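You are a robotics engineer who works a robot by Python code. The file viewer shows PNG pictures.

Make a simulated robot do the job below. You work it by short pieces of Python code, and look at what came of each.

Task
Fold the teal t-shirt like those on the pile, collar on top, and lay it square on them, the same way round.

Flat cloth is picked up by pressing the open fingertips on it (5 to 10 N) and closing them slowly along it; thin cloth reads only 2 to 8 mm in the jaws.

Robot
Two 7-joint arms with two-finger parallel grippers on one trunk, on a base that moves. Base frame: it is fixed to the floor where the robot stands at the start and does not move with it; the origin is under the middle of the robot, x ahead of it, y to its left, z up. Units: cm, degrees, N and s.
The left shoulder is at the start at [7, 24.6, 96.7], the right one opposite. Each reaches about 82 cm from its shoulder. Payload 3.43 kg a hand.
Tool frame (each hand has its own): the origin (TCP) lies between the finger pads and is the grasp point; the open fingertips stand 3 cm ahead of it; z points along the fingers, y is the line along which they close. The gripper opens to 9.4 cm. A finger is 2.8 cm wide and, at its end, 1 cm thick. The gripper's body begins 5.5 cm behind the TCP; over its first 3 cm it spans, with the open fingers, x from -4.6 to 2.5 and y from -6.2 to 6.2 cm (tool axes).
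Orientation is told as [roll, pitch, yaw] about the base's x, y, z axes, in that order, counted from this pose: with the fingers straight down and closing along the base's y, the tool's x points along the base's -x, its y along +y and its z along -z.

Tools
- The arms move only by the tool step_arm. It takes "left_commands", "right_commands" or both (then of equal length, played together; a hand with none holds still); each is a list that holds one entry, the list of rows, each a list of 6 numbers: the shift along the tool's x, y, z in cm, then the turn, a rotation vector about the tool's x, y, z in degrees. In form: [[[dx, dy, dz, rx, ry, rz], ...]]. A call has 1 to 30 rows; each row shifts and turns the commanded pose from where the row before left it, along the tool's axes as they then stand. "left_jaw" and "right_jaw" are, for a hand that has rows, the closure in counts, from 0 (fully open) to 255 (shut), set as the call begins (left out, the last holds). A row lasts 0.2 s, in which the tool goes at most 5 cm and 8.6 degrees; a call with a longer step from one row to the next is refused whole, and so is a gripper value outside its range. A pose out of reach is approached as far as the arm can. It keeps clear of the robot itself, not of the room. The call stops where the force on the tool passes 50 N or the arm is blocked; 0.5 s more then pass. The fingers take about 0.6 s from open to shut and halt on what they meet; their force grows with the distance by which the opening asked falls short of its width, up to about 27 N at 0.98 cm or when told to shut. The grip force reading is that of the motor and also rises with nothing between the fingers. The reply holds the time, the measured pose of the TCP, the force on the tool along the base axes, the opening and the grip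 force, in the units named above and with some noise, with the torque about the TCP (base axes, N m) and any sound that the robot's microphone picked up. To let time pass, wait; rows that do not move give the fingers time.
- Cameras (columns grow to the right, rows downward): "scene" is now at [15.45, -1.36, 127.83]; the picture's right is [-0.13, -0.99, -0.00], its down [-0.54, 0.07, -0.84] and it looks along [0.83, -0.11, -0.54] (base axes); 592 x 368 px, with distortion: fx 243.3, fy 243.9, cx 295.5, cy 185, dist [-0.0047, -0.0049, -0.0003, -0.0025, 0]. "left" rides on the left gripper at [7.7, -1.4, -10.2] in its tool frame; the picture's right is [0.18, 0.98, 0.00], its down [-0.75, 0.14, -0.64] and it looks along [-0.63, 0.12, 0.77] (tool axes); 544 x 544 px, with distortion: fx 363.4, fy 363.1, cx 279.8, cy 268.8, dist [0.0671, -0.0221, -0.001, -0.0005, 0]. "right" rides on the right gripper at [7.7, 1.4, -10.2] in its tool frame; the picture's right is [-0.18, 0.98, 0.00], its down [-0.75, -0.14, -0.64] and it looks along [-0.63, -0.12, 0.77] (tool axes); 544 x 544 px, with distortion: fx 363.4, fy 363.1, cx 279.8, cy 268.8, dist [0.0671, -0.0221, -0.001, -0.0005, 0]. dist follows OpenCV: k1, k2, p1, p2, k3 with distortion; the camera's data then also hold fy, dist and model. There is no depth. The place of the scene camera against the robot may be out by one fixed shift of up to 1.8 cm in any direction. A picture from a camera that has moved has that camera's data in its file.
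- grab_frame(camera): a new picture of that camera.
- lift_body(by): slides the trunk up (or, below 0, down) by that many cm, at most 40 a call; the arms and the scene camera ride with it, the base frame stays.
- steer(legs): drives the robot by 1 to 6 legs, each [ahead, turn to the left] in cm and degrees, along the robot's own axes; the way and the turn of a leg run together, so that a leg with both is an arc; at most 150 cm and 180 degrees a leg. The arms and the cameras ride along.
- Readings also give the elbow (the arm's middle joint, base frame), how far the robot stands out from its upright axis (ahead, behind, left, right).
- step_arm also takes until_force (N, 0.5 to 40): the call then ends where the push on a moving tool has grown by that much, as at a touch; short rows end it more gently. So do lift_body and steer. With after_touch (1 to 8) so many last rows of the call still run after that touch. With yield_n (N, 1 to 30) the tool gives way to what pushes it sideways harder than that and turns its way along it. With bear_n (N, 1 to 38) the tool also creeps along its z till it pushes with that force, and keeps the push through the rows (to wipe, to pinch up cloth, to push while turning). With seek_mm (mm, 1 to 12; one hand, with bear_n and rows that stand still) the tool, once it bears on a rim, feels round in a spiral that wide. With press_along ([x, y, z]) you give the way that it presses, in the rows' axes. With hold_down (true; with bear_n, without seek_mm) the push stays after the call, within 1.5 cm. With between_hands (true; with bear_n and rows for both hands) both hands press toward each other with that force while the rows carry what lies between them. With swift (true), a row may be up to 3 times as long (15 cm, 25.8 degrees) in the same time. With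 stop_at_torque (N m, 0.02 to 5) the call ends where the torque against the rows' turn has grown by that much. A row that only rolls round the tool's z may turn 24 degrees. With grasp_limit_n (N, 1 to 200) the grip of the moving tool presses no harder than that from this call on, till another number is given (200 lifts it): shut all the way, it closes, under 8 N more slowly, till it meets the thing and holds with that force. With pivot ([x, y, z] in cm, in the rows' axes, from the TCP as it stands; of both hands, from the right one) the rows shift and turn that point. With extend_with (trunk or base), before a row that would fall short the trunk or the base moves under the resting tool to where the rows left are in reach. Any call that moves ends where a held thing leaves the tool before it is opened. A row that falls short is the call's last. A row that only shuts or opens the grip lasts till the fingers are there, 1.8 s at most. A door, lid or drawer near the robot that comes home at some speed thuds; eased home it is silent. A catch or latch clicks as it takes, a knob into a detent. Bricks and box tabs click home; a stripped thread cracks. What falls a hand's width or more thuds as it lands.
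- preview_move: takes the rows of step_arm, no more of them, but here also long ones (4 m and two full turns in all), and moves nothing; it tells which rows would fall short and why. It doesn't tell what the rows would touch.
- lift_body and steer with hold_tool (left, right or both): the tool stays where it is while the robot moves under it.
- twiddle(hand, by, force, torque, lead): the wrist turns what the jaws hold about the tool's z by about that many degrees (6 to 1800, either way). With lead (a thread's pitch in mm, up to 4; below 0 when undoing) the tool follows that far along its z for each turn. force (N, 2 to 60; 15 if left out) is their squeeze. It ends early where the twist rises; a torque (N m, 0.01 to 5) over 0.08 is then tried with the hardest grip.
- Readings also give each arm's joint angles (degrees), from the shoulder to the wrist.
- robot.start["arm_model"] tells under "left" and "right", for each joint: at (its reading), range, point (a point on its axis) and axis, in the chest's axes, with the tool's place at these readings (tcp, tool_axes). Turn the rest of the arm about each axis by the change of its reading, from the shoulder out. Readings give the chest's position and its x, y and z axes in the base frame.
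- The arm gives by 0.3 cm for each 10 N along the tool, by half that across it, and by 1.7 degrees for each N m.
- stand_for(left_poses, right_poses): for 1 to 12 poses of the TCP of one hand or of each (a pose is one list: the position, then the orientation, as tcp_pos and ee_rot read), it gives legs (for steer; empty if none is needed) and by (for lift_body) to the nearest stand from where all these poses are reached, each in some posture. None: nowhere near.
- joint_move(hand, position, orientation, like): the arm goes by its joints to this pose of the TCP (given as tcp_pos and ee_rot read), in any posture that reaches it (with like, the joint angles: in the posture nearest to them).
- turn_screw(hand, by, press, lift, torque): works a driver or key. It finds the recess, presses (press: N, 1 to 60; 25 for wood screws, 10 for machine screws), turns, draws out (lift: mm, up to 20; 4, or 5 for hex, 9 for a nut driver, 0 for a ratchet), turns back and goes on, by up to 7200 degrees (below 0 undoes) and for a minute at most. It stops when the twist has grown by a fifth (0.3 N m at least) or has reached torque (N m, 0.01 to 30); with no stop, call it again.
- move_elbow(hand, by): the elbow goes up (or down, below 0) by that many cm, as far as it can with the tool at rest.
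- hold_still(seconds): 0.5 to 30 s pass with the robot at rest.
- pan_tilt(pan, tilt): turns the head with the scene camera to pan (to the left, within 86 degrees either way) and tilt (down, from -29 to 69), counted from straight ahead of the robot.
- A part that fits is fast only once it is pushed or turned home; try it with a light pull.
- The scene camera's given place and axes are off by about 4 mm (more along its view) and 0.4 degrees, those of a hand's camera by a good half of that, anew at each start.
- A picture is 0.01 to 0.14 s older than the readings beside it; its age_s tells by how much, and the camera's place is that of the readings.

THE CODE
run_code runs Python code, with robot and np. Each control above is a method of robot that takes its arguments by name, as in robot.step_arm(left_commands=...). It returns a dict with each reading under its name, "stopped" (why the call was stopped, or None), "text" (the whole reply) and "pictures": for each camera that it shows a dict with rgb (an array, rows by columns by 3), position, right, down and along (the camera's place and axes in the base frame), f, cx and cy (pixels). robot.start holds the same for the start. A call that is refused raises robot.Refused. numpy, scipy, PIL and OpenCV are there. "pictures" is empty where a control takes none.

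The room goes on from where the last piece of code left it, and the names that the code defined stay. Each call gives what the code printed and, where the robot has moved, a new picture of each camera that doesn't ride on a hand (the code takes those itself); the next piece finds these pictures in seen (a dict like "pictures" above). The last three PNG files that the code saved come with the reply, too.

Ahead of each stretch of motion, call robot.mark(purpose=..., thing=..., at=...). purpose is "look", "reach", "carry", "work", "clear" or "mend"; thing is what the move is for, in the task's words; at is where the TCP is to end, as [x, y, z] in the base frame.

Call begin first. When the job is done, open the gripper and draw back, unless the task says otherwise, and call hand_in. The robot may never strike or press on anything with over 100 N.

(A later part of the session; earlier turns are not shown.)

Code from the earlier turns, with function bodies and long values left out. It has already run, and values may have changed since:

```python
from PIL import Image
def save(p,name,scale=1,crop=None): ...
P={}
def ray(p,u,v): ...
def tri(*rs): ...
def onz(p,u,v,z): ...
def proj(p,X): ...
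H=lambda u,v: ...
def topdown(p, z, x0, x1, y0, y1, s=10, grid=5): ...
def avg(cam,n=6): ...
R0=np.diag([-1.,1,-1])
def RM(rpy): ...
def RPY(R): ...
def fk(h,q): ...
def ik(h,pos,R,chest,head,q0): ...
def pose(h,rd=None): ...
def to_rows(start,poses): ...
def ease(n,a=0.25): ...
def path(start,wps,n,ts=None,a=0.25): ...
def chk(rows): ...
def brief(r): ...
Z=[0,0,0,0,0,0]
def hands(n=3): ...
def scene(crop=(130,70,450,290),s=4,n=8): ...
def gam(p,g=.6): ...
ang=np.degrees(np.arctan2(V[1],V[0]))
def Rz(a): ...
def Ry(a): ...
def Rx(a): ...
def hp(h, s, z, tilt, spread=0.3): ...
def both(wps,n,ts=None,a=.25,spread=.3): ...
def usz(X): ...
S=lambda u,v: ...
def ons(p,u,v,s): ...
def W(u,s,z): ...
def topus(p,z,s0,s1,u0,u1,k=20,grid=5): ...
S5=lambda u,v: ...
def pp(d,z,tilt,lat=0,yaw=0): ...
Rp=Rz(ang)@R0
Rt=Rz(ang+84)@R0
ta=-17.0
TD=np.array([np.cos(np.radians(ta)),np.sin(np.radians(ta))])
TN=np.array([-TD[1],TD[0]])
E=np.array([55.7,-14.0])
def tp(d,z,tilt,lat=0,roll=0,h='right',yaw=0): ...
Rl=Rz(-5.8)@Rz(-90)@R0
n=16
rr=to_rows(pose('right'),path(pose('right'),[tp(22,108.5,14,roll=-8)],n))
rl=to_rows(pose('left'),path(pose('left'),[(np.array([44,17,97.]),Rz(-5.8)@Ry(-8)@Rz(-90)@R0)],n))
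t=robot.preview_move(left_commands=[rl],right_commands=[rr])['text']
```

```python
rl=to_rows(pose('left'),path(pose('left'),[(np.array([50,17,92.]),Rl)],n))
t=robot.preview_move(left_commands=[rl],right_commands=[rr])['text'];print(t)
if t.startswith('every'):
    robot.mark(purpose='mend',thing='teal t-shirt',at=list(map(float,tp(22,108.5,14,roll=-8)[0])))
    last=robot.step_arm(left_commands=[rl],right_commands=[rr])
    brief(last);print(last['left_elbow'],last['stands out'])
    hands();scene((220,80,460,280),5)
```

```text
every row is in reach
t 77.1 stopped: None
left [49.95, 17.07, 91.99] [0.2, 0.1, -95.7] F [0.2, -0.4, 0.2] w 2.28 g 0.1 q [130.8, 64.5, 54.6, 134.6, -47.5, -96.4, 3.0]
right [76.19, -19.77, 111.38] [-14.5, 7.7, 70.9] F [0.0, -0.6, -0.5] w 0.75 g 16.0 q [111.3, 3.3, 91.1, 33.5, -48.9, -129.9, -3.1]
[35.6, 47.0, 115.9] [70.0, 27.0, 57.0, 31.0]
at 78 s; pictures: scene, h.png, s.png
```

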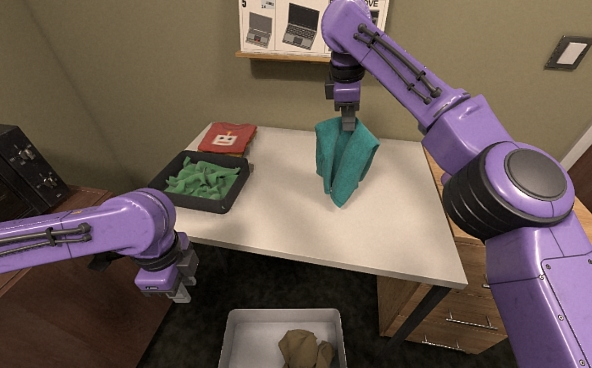

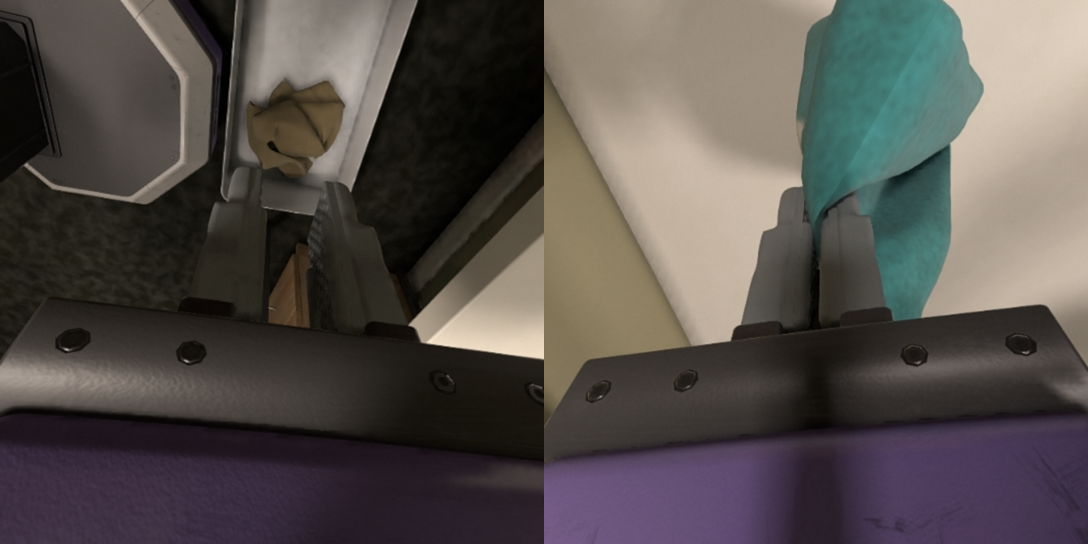

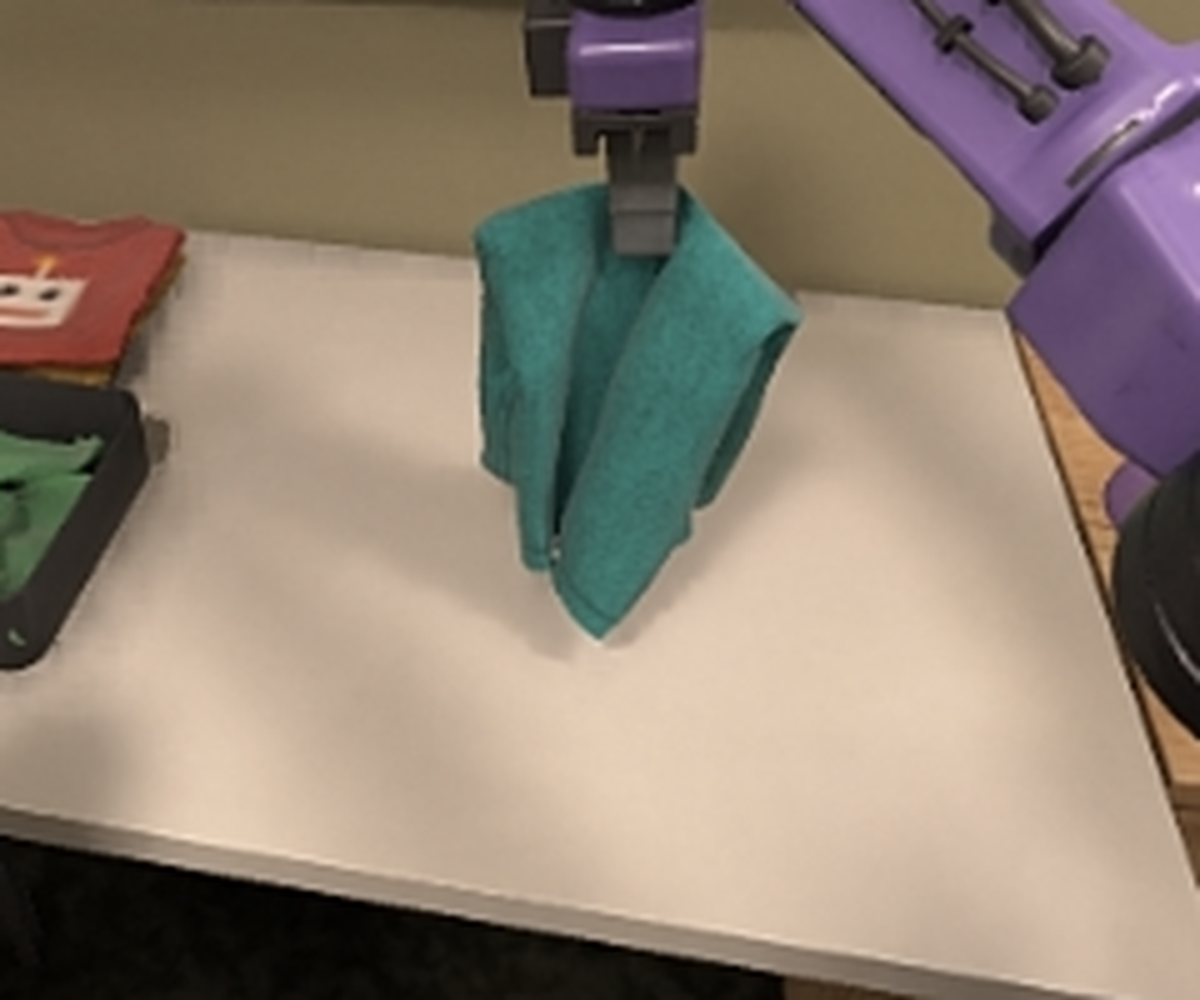

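```python
hands(8);P['l_base']=P['l']
save(gam(P['l'],.7),'a.png',2.6,(0,0,440,280))
Image.fromarray(np.hstack([topdown(gam(P[k]),17,20,80,-35,35,8) for k in ['floor','floor2']])).save('t.png')
Image.fromarray(np.hstack([topdown(gam(P['l']),z,0,60,-35,35,8) for z in [17,24]])).save('t2.png')
```

```text
at 78 s; pictures: a.png, t.png, t2.png
```

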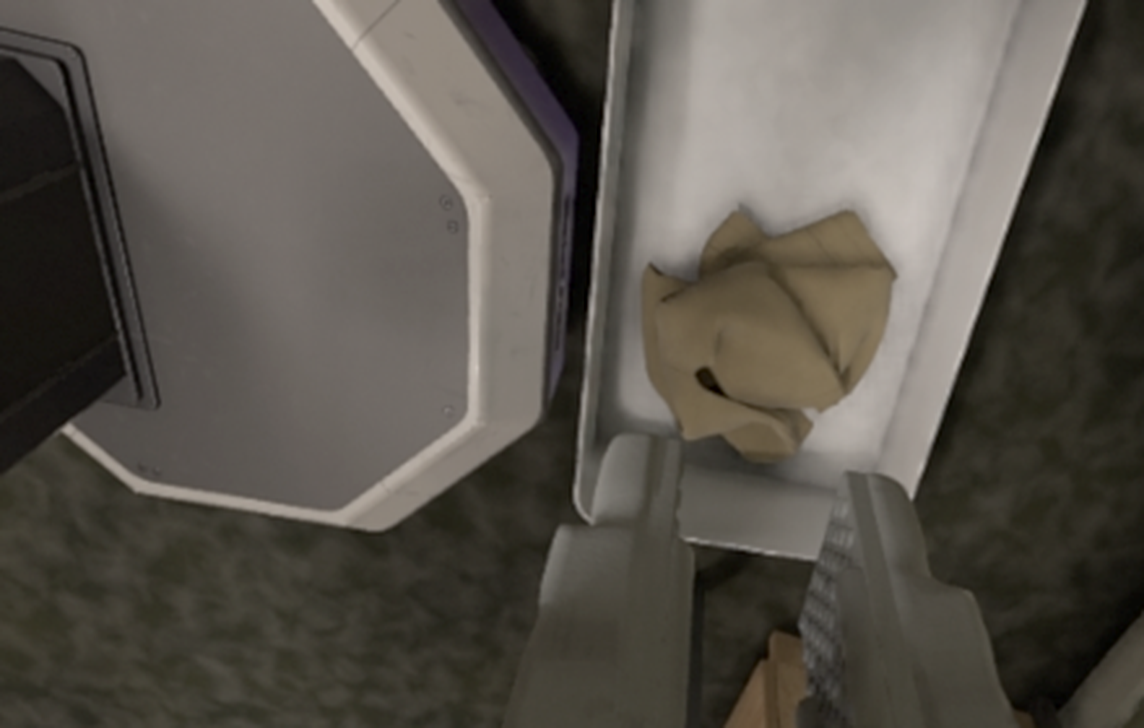

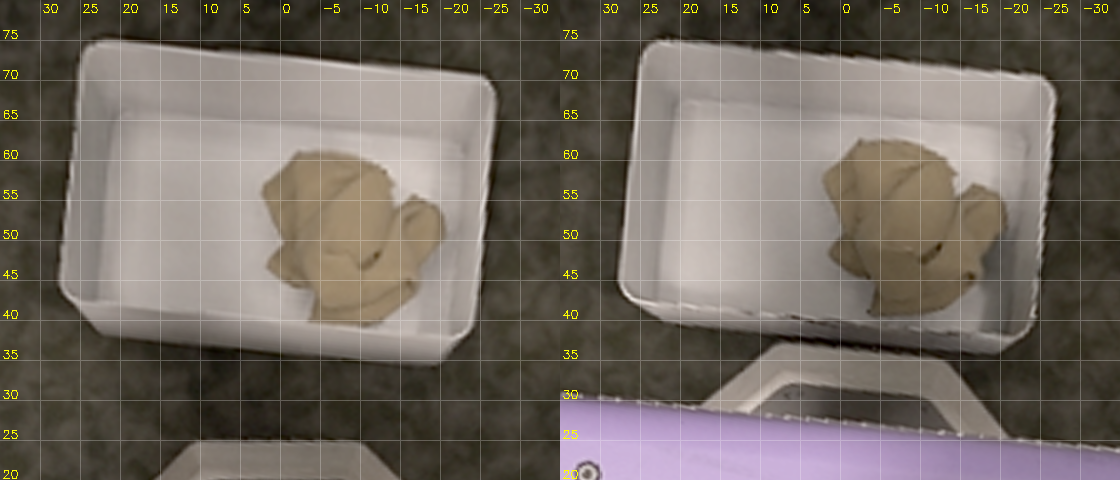

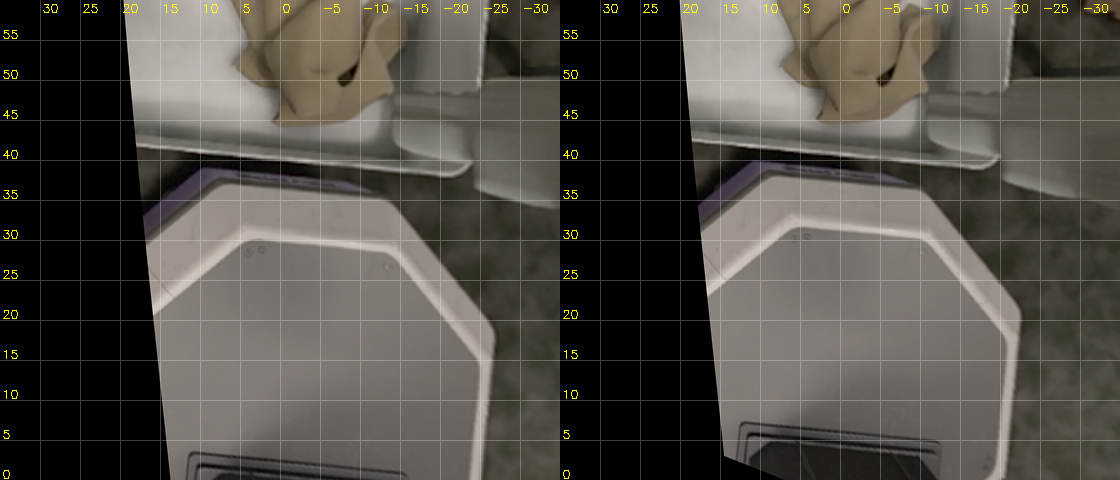

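```python
n=24
Rr=Rz(-12)@Rz(90)@R0
rim=np.array([40.3,1.7])
rr=to_rows(pose('right'),path(pose('right'),[(np.array([66,-20,115.]),Rz(-14)@Ry(-6)@Rz(90)@R0),(np.array([41,-21,116.]),Rr)],n,ts=[.3,1],a=.3))
rl=to_rows(pose('left'),path(pose('left'),[(np.r_[rim+[1,0],75],Rl)],n,a=.3))
print(chk(rr),chk(rl))
t=robot.preview_move(left_commands=[rl],right_commands=[rr])['text'];print(t)
if t.startswith('every'):
    robot.mark(purpose='reach',thing='bin on the floor that keeps the robot from the pile',at=[40.3,1.7,18])
    last=robot.step_arm(left_commands=[rl],right_commands=[rr])
    brief(last);print(last['left_elbow'],last['right_elbow'],last['stands out'])
    hands()
```

```text
(np.float64(2.15), np.float64(2.44)) (np.float64(1.46), np.float64(0.01))
every row is in reach
t 83.6 stopped: None
left [41.35, 1.71, 75.07] [-0.2, -0.1, -95.7] F [0.3, -0.2, 0.3] w 2.28 g 0.1 q [101.4, 23.2, 55.4, 128.7, -81.4, -70.6, 34.7]
right [41.04, -21.0, 116.08] [-0.1, 0.1, 77.5] F [1.6, -0.4, -0.4] w 0.74 g 15.2 q [142.3, 53.3, 85.9, 117.5, 8.7, -137.8, 39.6]
[49.0, 29.6, 111.2] [25.9, -48.3, 122.9] [40.0, 27.0, 41.0, 53.0]
at 85 s; pictures: scene, h.png
```

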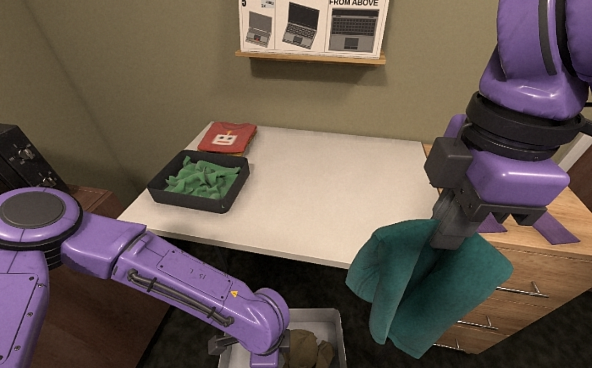

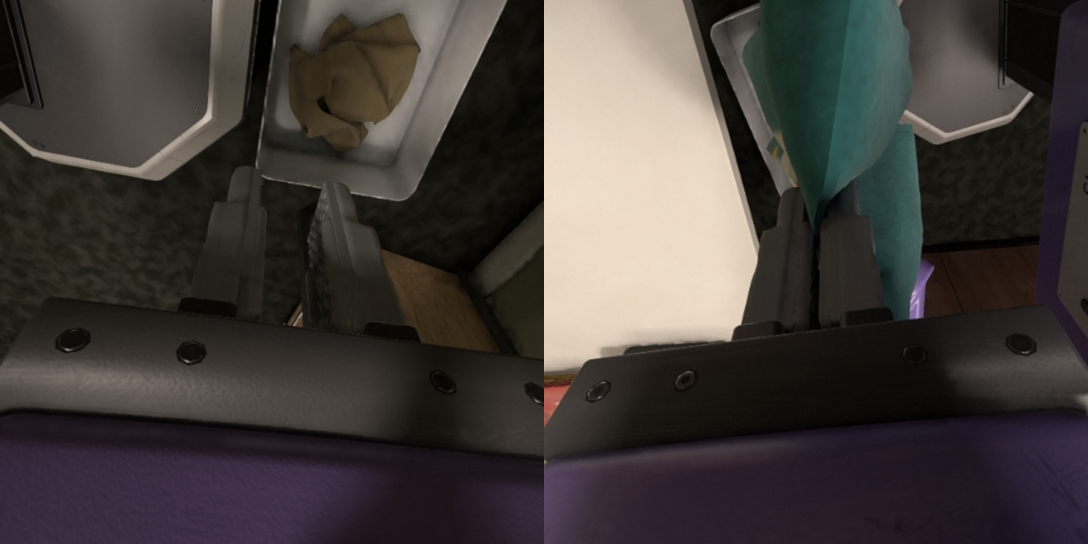

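```python
last=robot.lift_body(by=-40)
print(last['stopped'])
if last['stopped'] is None:
    last=robot.lift_body(by=-8)
brief(last);print(last['left_elbow'],last['right_elbow'],last['chest position'])
hands()
Image.fromarray(topdown(gam(P['l']),17,28,55,-15,15,25,grid=5)).save('t.png')
```

```text
None
t 92.0 stopped: None
left [41.35, 1.69, 27.1] [-0.2, -0.1, -95.7] F [0.3, -0.3, 0.0] w 2.28 g 0.1 q [100.8, 23.1, 55.3, 128.4, -82.0, -70.5, 34.8]
right [40.96, -20.94, 68.09] [-0.1, 0.1, 77.6] F [0.4, -0.6, -0.8] w 0.74 g 15.4 q [140.5, 53.5, 87.5, 118.1, 8.4, -138.1, 40.6]
[49.1, 29.5, 63.3] [26.2, -48.4, 74.8] [11.43, -0.57, 59.77]
at 93 s; pictures: scene, h.png, t.png
```

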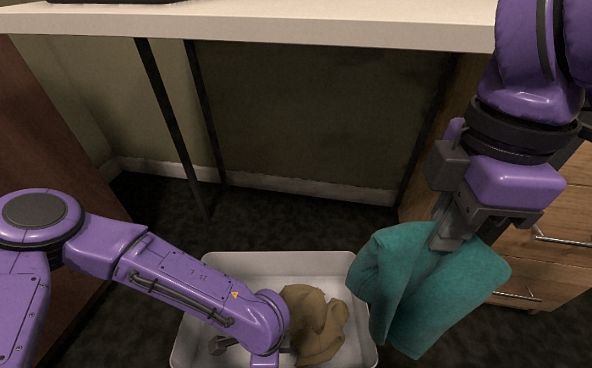

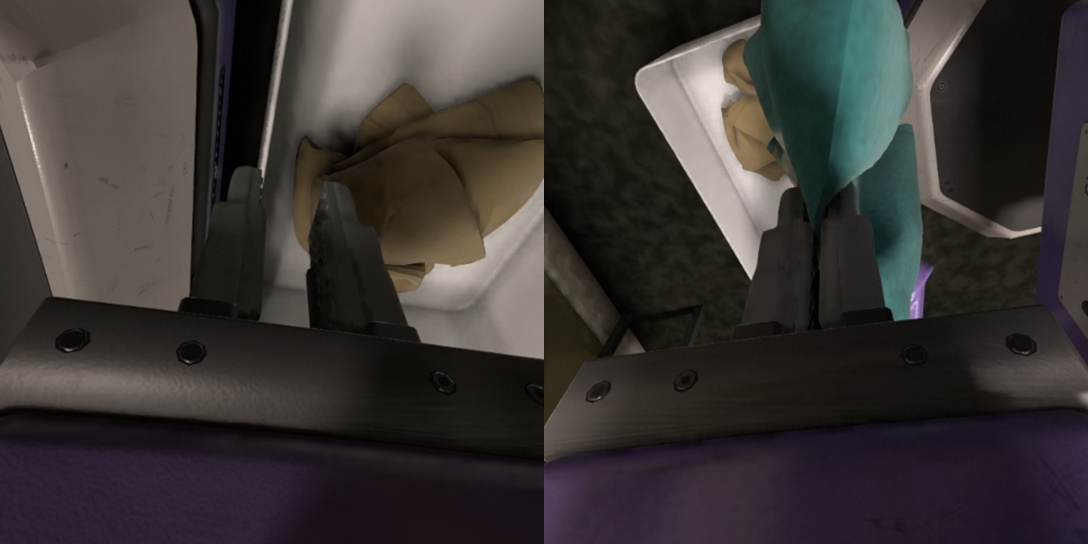

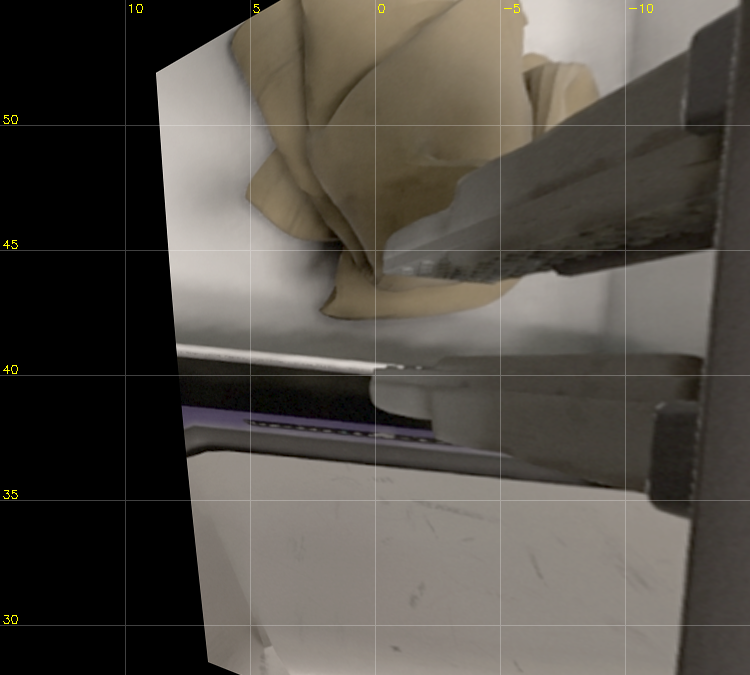

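```python
rl=to_rows(pose('left'),path(pose('left'),[(np.array([40.6,1.7,22.]),Rl),(np.array([40.55,1.7,17.8]),Rl)],8,ts=[.55,1]))
t=robot.preview_move(left_commands=[rl])['text'];print(t)
Vb=np.array([np.cos(np.radians(-5.6)),np.sin(np.radians(-5.6)),0])
print(robot.preview_move(left_commands=[rl+to_rows((np.array([40.55,1.7,17.8]),Rl),[(np.array([40.55,1.7,17.8])+Vb*k,Rl) for k in (5,10,15,20,25,30)])])['text'])
if t.startswith('every'):
    last=robot.step_arm(left_commands=[rl],until_force=6)
    brief(last)
    hands()
```

```text
left hand would fall short: row 1, 2, 3, 4, 5, 6, 7 (row 1: the arm would meet the robot's body; short by 0.3 cm and 0.0 degrees; no clear posture reaches the last pose from here; it does with the base -10.0 cm ahead and 0.0 to the left; with extend_with the robot looks for a place from which the rows are in reach)
left hand would fall short: row 1, 2, 3, 4, 5, 6, 7 (row 1: the arm would meet the robot's body; short by 0.3 cm and 0.0 degrees; another posture of the arm reaches the last pose; with extend_with the robot looks for a place from which the rows are in reach)
at 93 s; pictures: scene
```

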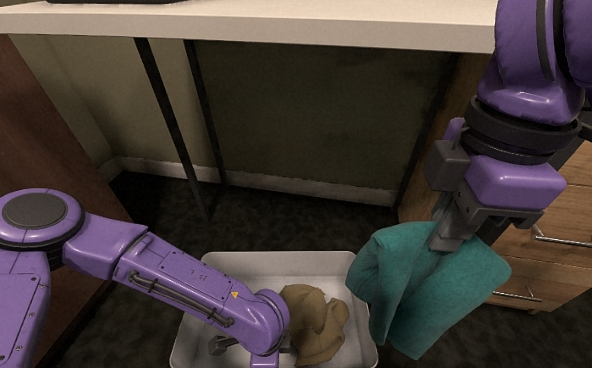

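```python
for k in (3,4,5,6,7,8,10):
    a=np.array([40.55,1.7,27.1])+Vb*k;b=np.array([40.55,1.7,17.0])+Vb*k
    rl=to_rows(pose('left'),[(a,Rl),((a+b)/2,Rl),(b,Rl)])
    print(k,robot.preview_move(left_commands=[rl])['text'][:150])
```

```text
3 left hand would fall short: row 3 (row 3: the arm would meet the robot's body; short by 2.8 cm and 0.0 degrees; no clear posture reaches the last pose
4 every row is in reach
5 every row is in reach
6 every row is in reach
7 every row is in reach
8 every row is in reach
10 every row is in reach
at 93 s; pictures: scene
```

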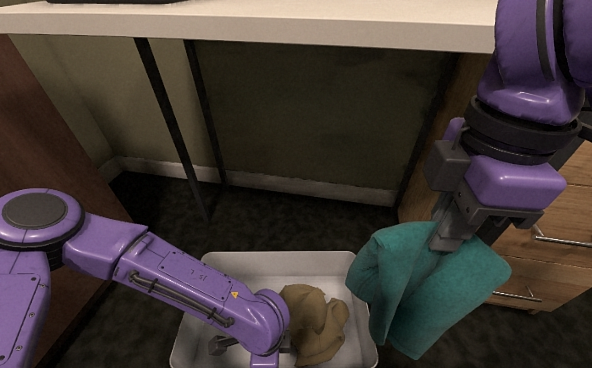

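```python
last=robot.steer(legs=[[-5.5,0]],hold_tool='left')
brief(last);print(last['robot x, y, heading'])
rl=to_rows(pose('left'),path(pose('left'),[(np.array([40.5,1.7,22.]),Rl),(np.array([40.45,1.7,17.0]),Rl)],8,ts=[.5,1]))
t=robot.preview_move(left_commands=[rl])['text'];print(t)
if t.startswith('every'):
    last=robot.step_arm(left_commands=[rl],until_force=6)
    brief(last)
hands()
```

```text
t 94.9 stopped: None
left [41.46, 1.75, 27.06] [-0.1, -0.1, -95.8] F [0.4, -0.6, -0.1] w 2.28 g 0.0 q [100.7, 24.6, 56.7, 120.0, -76.4, -70.8, 23.7]
right [35.69, -20.38, 68.03] [-0.1, 0.1, 78.0] F [0.1, -1.4, 0.3] w 0.74 g 15.5 q [140.8, 53.1, 87.4, 117.5, 8.8, -138.5, 40.3]
[6.01, -0.21, -6.0]
every row is in reach
t 100.4 stopped: None
left [40.46, 1.73, 17.02] [0.0, -0.1, -95.8] F [0.1, 0.0, 0.3] w 2.28 g 0.1 q [87.4, 19.2, 51.1, 110.3, -91.6, -63.4, 25.3]
right [35.7, -20.37, 68.02] [-0.1, 0.1, 78.1] F [0.4, -0.4, -0.1] w 0.74 g 15.7 q [140.7, 53.2, 87.4, 117.6, 8.6, -138.4, 40.2]
at 100 s; pictures: scene, h.png
```

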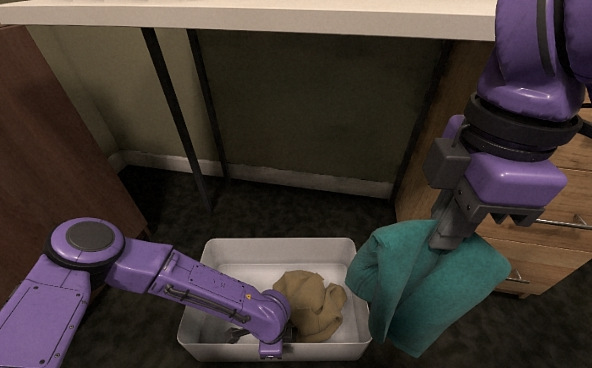

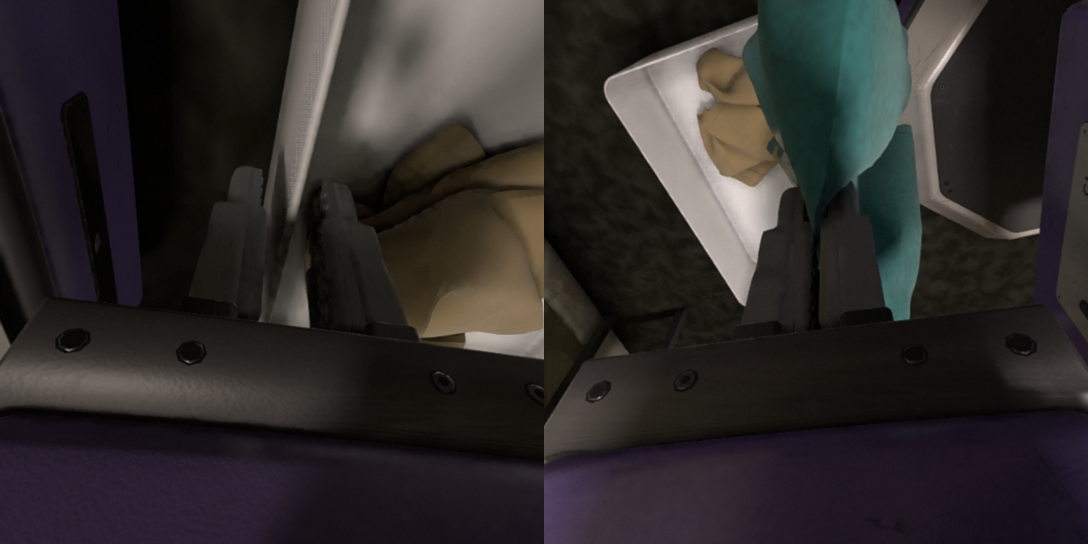

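```python
P['bin0']=avg('scene',6);rb0=last['robot x, y, heading']
robot.mark(purpose='work',thing='bin on the floor that keeps the robot from the pile',at=[65.3,-0.7,17.0])
last=robot.step_arm(left_commands=[[Z]],left_jaw=255,grasp_limit_n=15)
brief(last)
g0=pose('left')[0].copy()
rl=to_rows(pose('left'),path(pose('left'),[(g0+Vb*3,Rl)],6,a=0))
last=robot.step_arm(left_commands=[rl],until_force=12)
brief(last)
hands()
```

```text
t 101.6 stopped: None
left [40.43, 1.74, 16.98] [-0.1, 0.0, -95.7] F [-0.4, 0.0, 0.8] w 0.74 g 21.3 q [87.4, 19.1, 51.0, 110.2, -91.6, -63.4, 25.3]
right [35.7, -20.36, 68.02] [-0.1, 0.1, 78.1] F [0.2, -0.9, -0.2] w 0.74 g 16.0 q [140.7, 53.2, 87.4, 117.6, 8.6, -138.4, 40.2]
t 103.2 stopped: None
left [43.37, 1.4, 16.98] [-0.2, -0.1, -95.9] F [-3.0, 0.0, 0.4] w 0.75 g 20.9 q [87.7, 18.7, 51.8, 105.1, -87.4, -62.4, 18.6]
right [35.7, -20.37, 68.02] [-0.1, 0.1, 78.1] F [0.4, -0.8, -0.1] w 0.74 g 15.0 q [140.7, 53.2, 87.4, 117.6, 8.6, -138.4, 40.2]
at 103 s; pictures: scene, h.png
```

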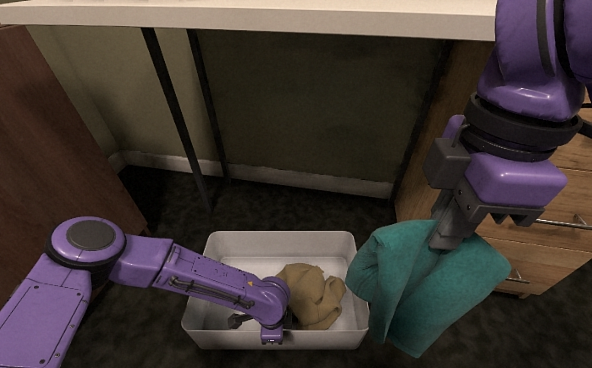

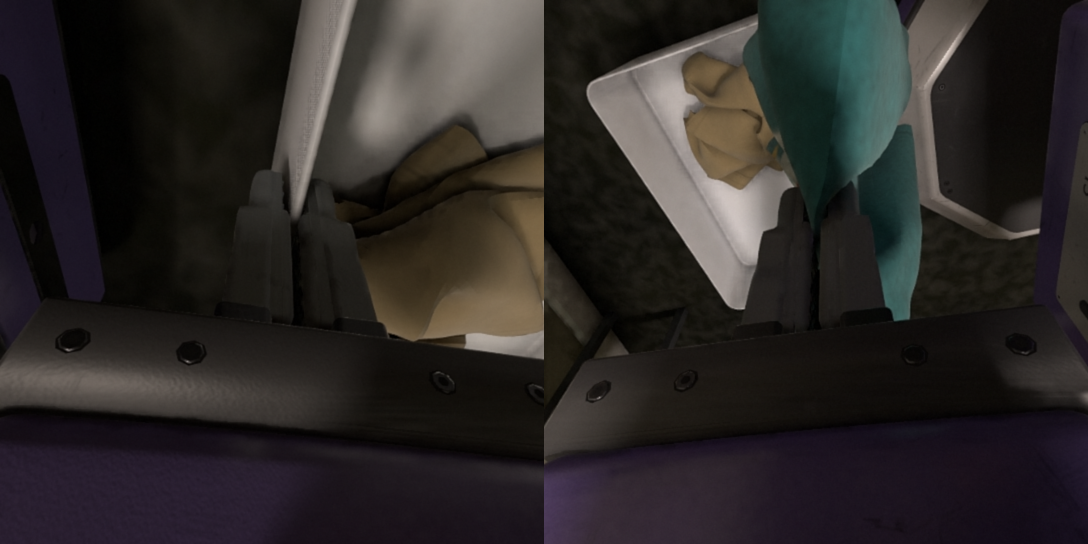

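```python
print(g0)
rl=to_rows(pose('left'),path(pose('left'),[(g0+Vb*25,Rl)],14))
t=robot.preview_move(left_commands=[rl])['text'];print(t)
if t.startswith('every'):
    last=robot.step_arm(left_commands=[rl])
    brief(last)
    if last['stopped'] is None and abs(last['left_ft_force'][0])<8:
        last=robot.steer(legs=[[5,0]])
        brief(last);print(last['robot x, y, heading'])
hands()
```

```text
[40.43  1.74 16.98]
every row is in reach
t 106.6 stopped: None
left [65.31, -0.63, 16.96] [0.1, -0.1, -95.8] F [-1.3, -0.2, 0.2] w 0.75 g 20.6 q [76.3, 2.5, 64.3, 43.8, -60.2, -72.9, -27.7]
right [35.73, -20.36, 68.01] [-0.1, 0.1, 78.1] F [0.2, -0.3, -0.2] w 0.74 g 15.5 q [140.9, 53.1, 87.4, 117.4, 8.8, -138.5, 40.3]
t 107.8 stopped: None
left [70.45, -1.1, 16.93] [0.1, -0.1, -95.8] F [0.9, -0.4, 0.6] w 0.75 g 21.2 q [76.2, 2.4, 64.3, 43.7, -60.3, -72.8, -27.7]
right [40.89, -20.86, 68.0] [-0.1, 0.1, 78.1] F [0.5, -1.2, -1.0] w 0.74 g 16.0 q [140.9, 53.1, 87.4, 117.4, 8.8, -138.5, 40.3]
[11.36, -0.48, -5.6]
at 111 s; pictures: scene, h.png
```

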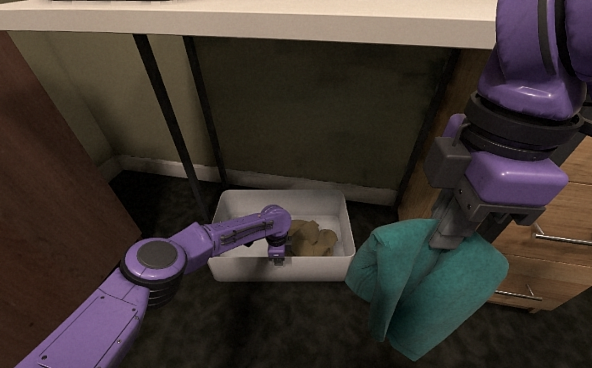

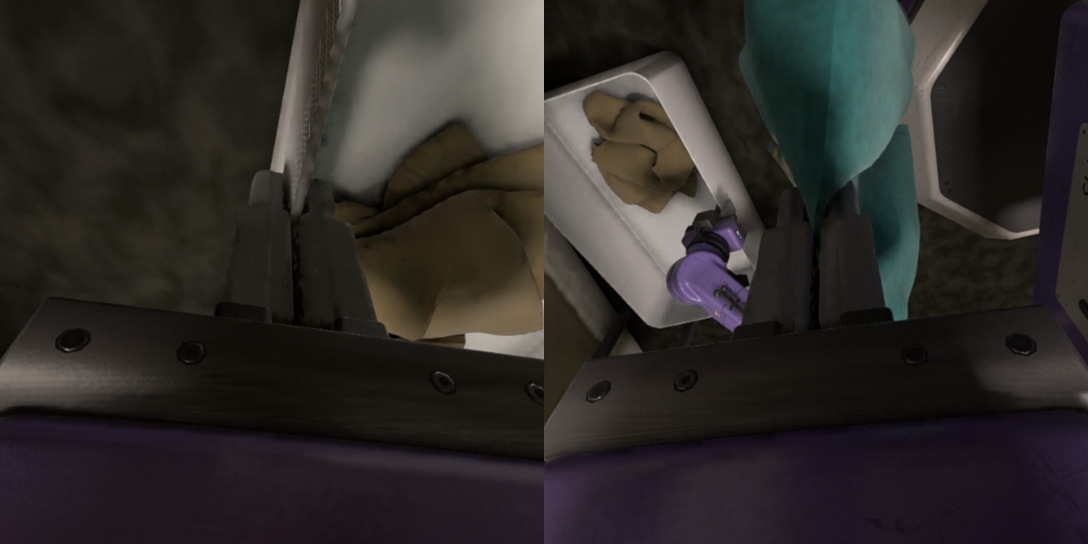

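```python
g1=pose('left')[0].copy();print(g1)
rl=[Z]*3+to_rows(pose('left'),path(pose('left'),[(g1+[-0.3,0,6],Rl),(np.array([62,4,32.]),Rl),(np.array([50,12,42.]),Rl)],14,ts=[.3,.62,1],a=.2))
t=robot.preview_move(left_commands=[rl])['text'];print(t,chk(rl))
if t.startswith('every'):
    robot.mark(purpose='clear',thing='bin on the floor that keeps the robot from the pile',at=[50,12,42])
    last=robot.step_arm(left_commands=[rl],left_jaw=140)
    brief(last);print(last['left_elbow'],last['stands out'])
    P['bin1']=avg('scene',6)
    Image.fromarray(topdown(gam(P['bin1']),17,55,120,-45,45,10)).save('t.png')
```

```text
[70.45 -1.1  16.93]
every row is in reach (np.float64(4.36), np.float64(0.04))
t 115.2 stopped: None
left [49.97, 11.9, 42.07] [0.2, -0.1, -95.7] F [0.2, -0.1, 0.4] w 4.24 g 0.1 q [123.3, 53.0, 59.4, 131.2, -50.8, -89.5, 7.7]
right [40.81, -20.88, 68.01] [-0.1, 0.1, 78.1] F [0.5, -0.5, -1.0] w 0.74 g 15.3 q [140.7, 53.2, 87.4, 117.6, 8.7, -138.4, 40.2]
[39.8, 43.0, 68.9] [43.0, 27.0, 54.0, 52.0]
at 115 s; pictures: scene, t.png
```

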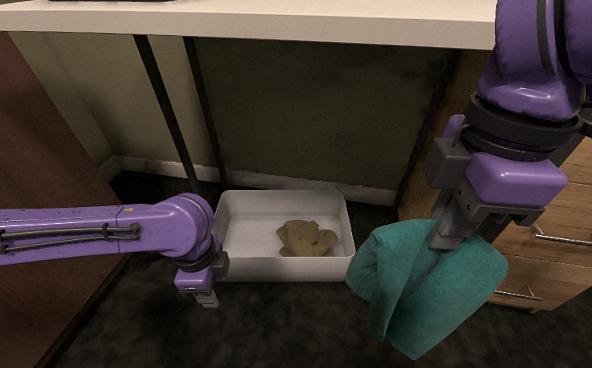

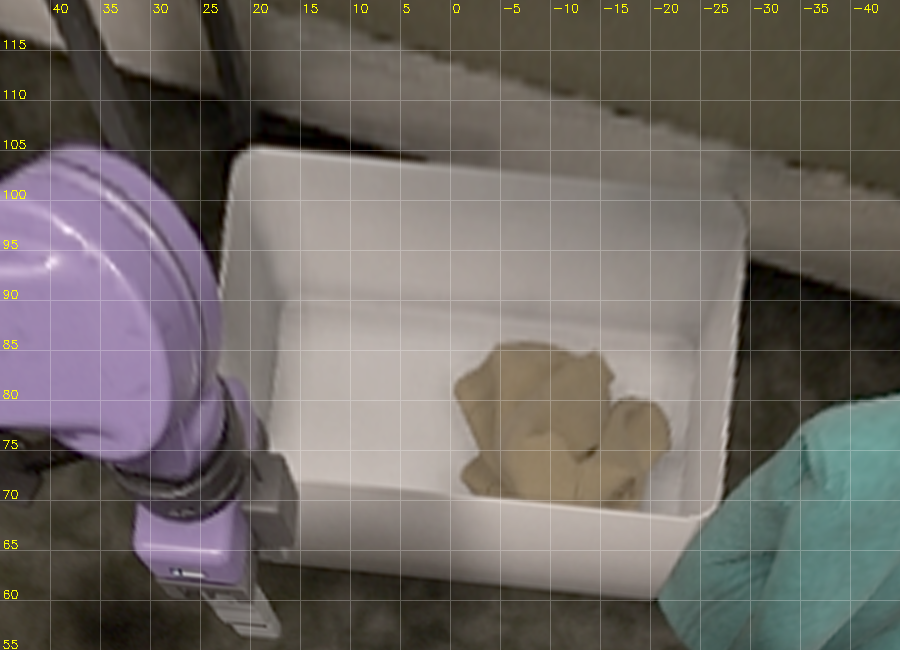

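```python
robot.mark(purpose='carry',thing='teal t-shirt',at=[65,-11,114])
last=robot.lift_body(by=40)
if last['stopped'] is None: last=robot.lift_body(by=13)
brief(last)
n=16
Rr=Rz(-6)@Rx(8)@Rz(90)@R0
rr=to_rows(pose('right'),path(pose('right'),[(np.array([65,-11,114.5]),Rr)],n,a=.35))
Rl2=Rz(-6)@Rx(-35)@Rz(-90)@R0
rl=to_rows(pose('left'),path(pose('left'),[(np.array([56,12,106.]),Rz(-6)@Rx(-16)@Rz(-90)@R0),(np.array([65,8,120.]),Rl2)],n,a=.35))
t=robot.preview_move(left_commands=[rl],right_commands=[rr])['text'];print(t,chk(rl),chk(rr))
if t.startswith('every'):
    last=robot.step_arm(left_commands=[rl],right_commands=[rr],left_jaw=70)
    brief(last);print(last['left_elbow'],last['right_elbow'],last['stands out'])
    hands();scene((200,70,440,270),5)
```

```text
t 123.1 stopped: None
left [50.06, 11.91, 94.94] [0.0, -0.1, -95.7] F [0.2, -0.2, 0.1] w 4.24 g 0.0 q [123.2, 52.9, 59.4, 131.0, -50.7, -89.6, 7.6]
right [40.88, -20.92, 120.99] [-0.1, 0.1, 78.1] F [0.1, -0.5, -0.7] w 0.74 g 15.9 q [140.6, 53.2, 87.6, 117.5, 8.8, -138.6, 40.4]
every row is in reach (np.float64(2.84), np.float64(3.6)) (np.float64(2.58), np.float64(0.96))
t 127.7 stopped: None
left [64.86, 7.98, 120.1] [0.0, -34.8, -96.3] F [0.4, 0.5, -1.2] w 6.84 g 0.0 q [126.6, 43.4, 76.2, 81.5, -7.7, -100.1, -19.2]
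right [64.92, -10.96, 114.55] [0.2, -8.0, 84.0] F [-0.1, -0.3, 0.3] w 0.74 g 15.5 q [110.6, 19.2, 95.0, 69.6, -25.8, -126.1, 9.5]
[41.2, 39.0, 125.6] [41.3, -35.1, 122.6] [60.0, 27.0, 50.0, 38.0]
at 130 s; pictures: scene, h.png, s.png
```

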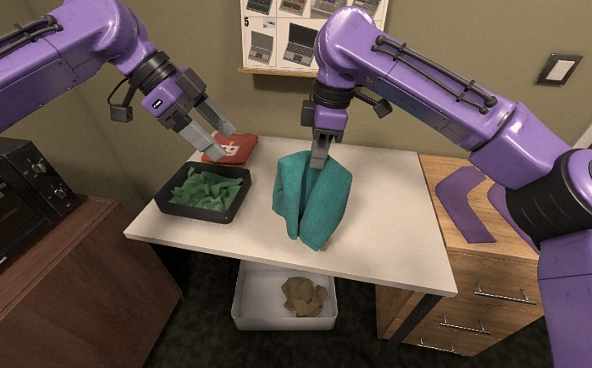

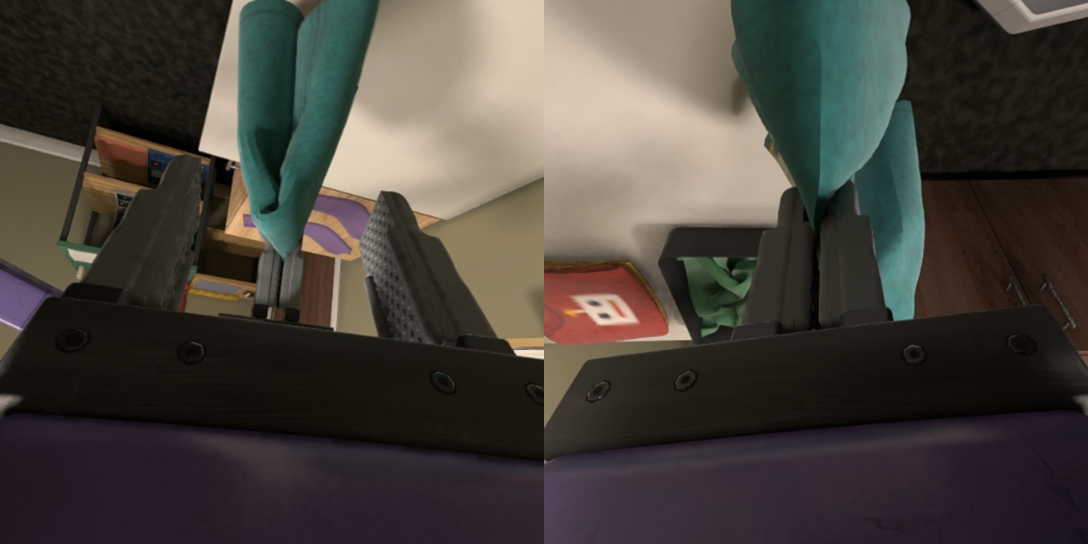

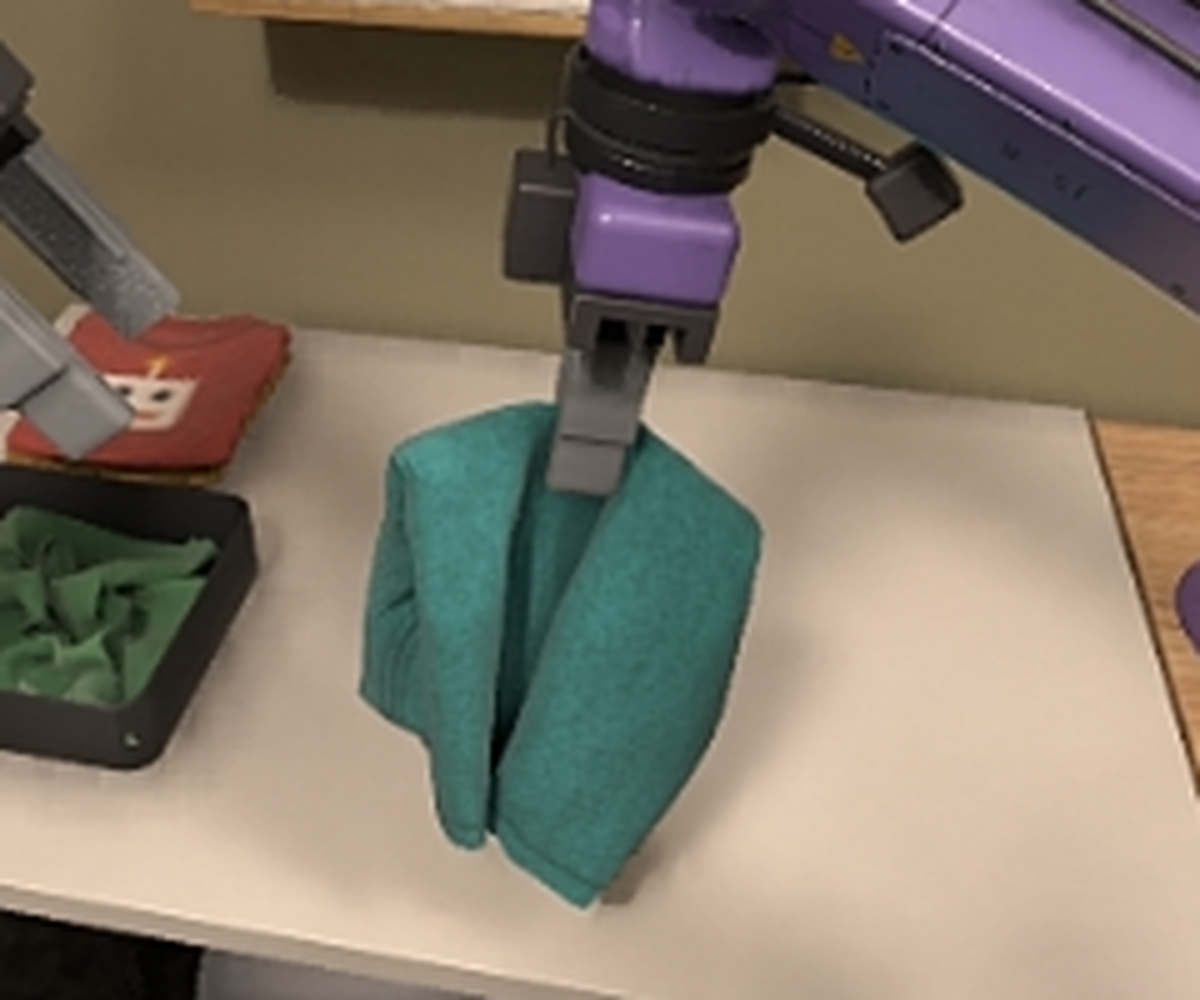

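```python
hands(10);scene((200,70,440,270),5,12)
save(gam(P['l'],.65),'a.png',3.5,(190,0,420,320))
S5=lambda u,v:(200+(u+.5)/5-.5,70+(v+.5)/5-.5)
for n_,a,b in [('cornerB',(395,450),(268,212)),('ridge at finger',(553,403),(286,258)),('hemB',(465,848),(265,0))]:
    X,e=tri(ray(P['s'],*S5(*a)),ray(P['l'],*b));print(n_,X,np.round(e,2))
p,R=pose('right');print(p+3*R[:,2],proj(P['l'],p+3*R[:,2]),(proj(P['s'],p+3*R[:,2])-[200,70])*5)
def onplane(p,u,v,p0,n):
    o,d=ray(p,u,v);return o+d*np.dot(p0-o,n)/np.dot(d,n)
for a in [(395,450),(460,420),(553,403),(645,425),(700,470),(760,525),(552,490),(612,492),(585,908),(360,692)]:
    X=onplane(P['s'],*S5(*a),p,R[:,1]);print(a,X,R.T@(X-p))
```

```text
cornerB [ 63.99  -2.57 114.  ] [0.22 0.22]
ridge at finger [ 65.6   -8.98 114.88] [0.02 0.02]
hemB [61.07 -5.06 92.68] [0.25 0.25]
[ 64.95 -10.54 111.58] [[281.64 227.78]] [[587.76 476.04]]
(395, 450) [ 65.78  -2.67 112.96] [-8.03  0.    2.74]
(460, 420) [ 65.51  -5.29 114.41] [-5.63  0.    0.93]
(553, 403) [ 65.14  -8.9  115.22] [-2.15  0.   -0.38]
(645, 425) [ 64.75 -12.56 114.2 ] [1.64 0.   0.12]
(700, 470) [ 64.49 -14.99 112.  ] [ 4.36 -0.    1.96]
(760, 525) [ 64.18 -17.86 109.12] [ 7.63 -0.    4.41]
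(552, 490) [ 65.11  -9.03 110.96] [-1.42  0.    3.83]
(612, 492) [ 64.85 -11.5  110.86] [ 1.05 -0.    3.58]
(585, 908) [ 64.68 -12.15  80.42] [ 5.94 -0.   33.63]
(360, 692) [65.98 -0.35 98.73] [-8.36  0.   17.15]
at 130 s; pictures: h.png, s.png, a.png
```

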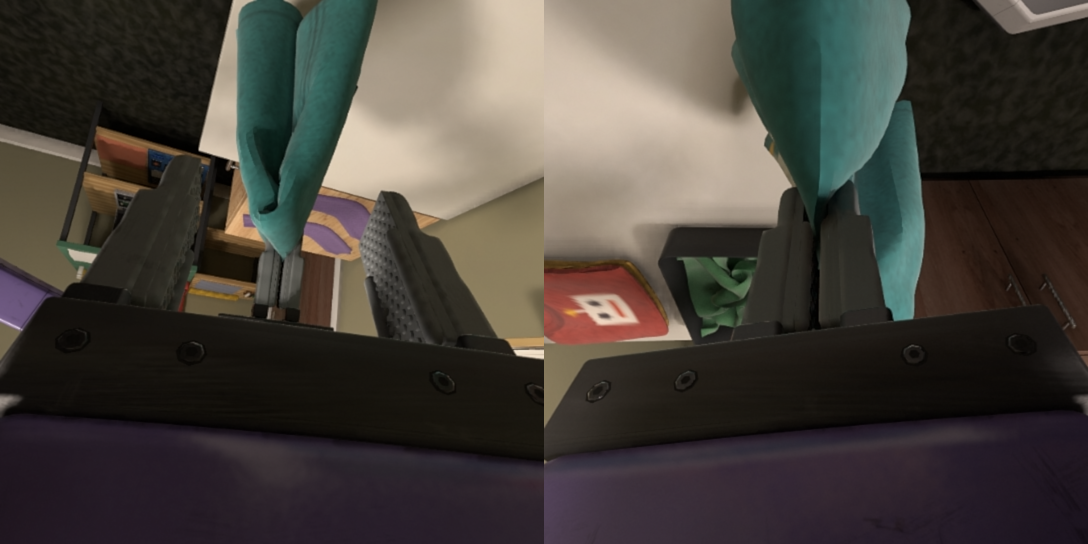

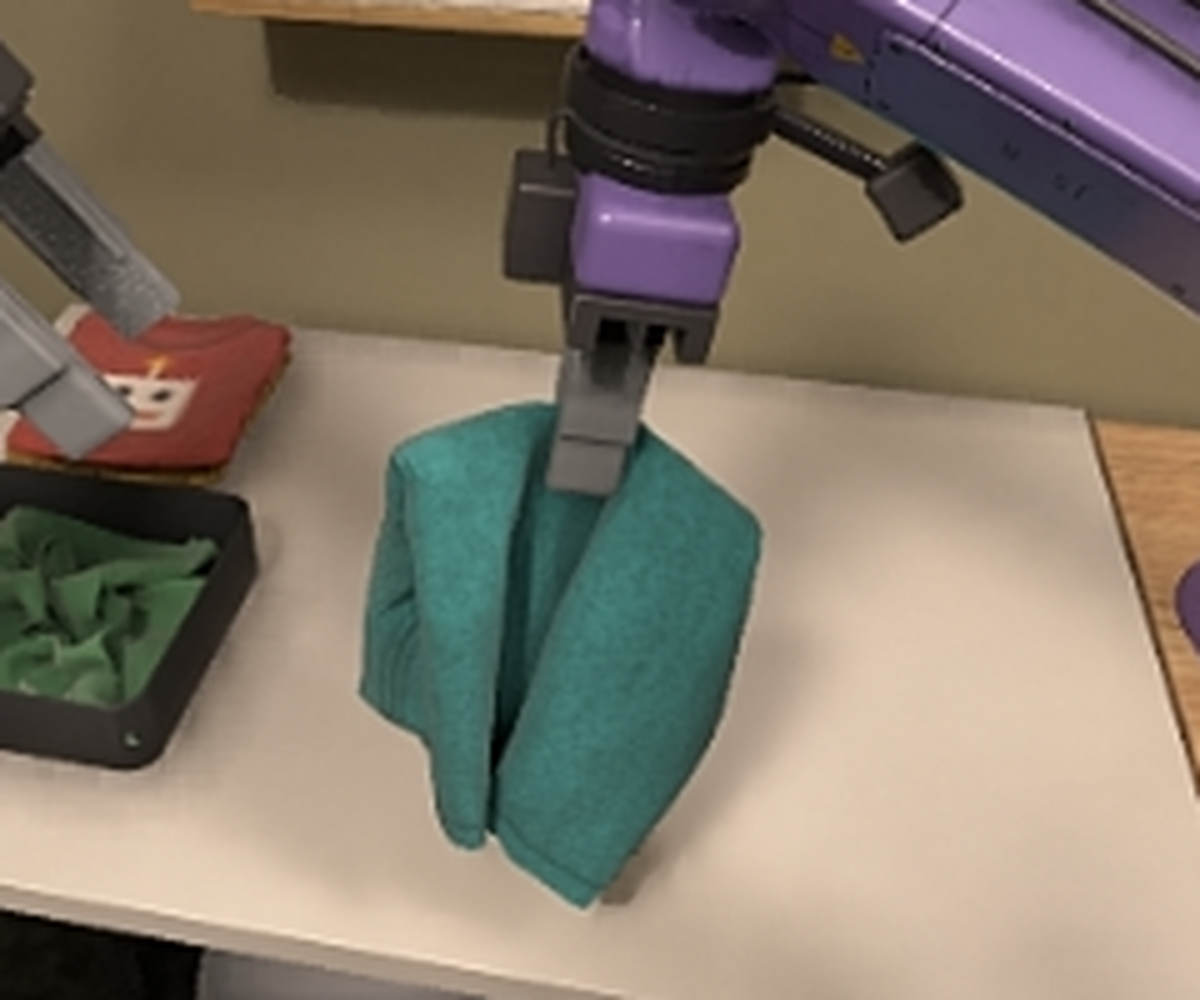

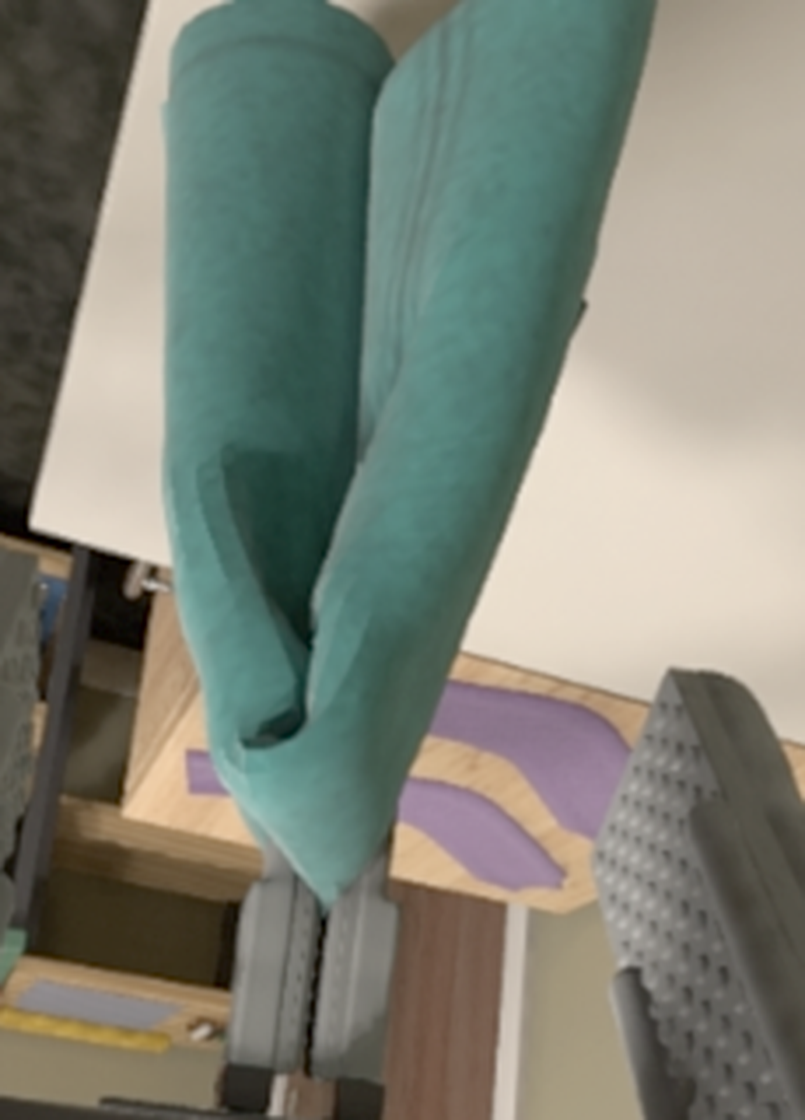

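```python
def RH(h,lean,tilt=0,yaw=-6):
    return Rz(yaw)@Ry(-tilt)@Rx(-lean if h=='left' else lean)@Rz(-90 if h=='left' else 90)@R0
Rg=RH('left',33,0,-3)
Tg=np.array([64.3,-5.35,110.7])
tgt=Tg-3*Rg[:,2]
rl=to_rows(pose('left'),path(pose('left'),[(tgt-4.5*Rg[:,2]+[0,1,0],Rg),(tgt,Rg)],10,ts=[.55,1]))
t=robot.preview_move(left_commands=[rl])['text'];print(t,chk(rl))
if t.startswith('every'):
    robot.mark(purpose='reach',thing='teal t-shirt',at=list(map(float,tgt)))
    last=robot.step_arm(left_commands=[rl])
    brief(last)
    hands();scene((200,70,440,270),5)
```

```text
every row is in reach (np.float64(2.32), np.float64(0.9))
t 132.2 stopped: None
left [64.45, -3.72, 113.24] [-0.1, -33.3, -93.0] F [1.1, 0.0, -0.6] w 6.84 g 0.2 q [120.5, 30.8, 75.7, 84.6, -21.2, -80.3, -16.0]
right [64.95, -10.96, 114.52] [0.1, -8.0, 84.0] F [-0.4, 0.1, 0.3] w 0.74 g 15.6 q [110.5, 19.2, 95.0, 69.6, -25.9, -126.1, 9.5]
at 133 s; pictures: scene, h.png, s.png
```

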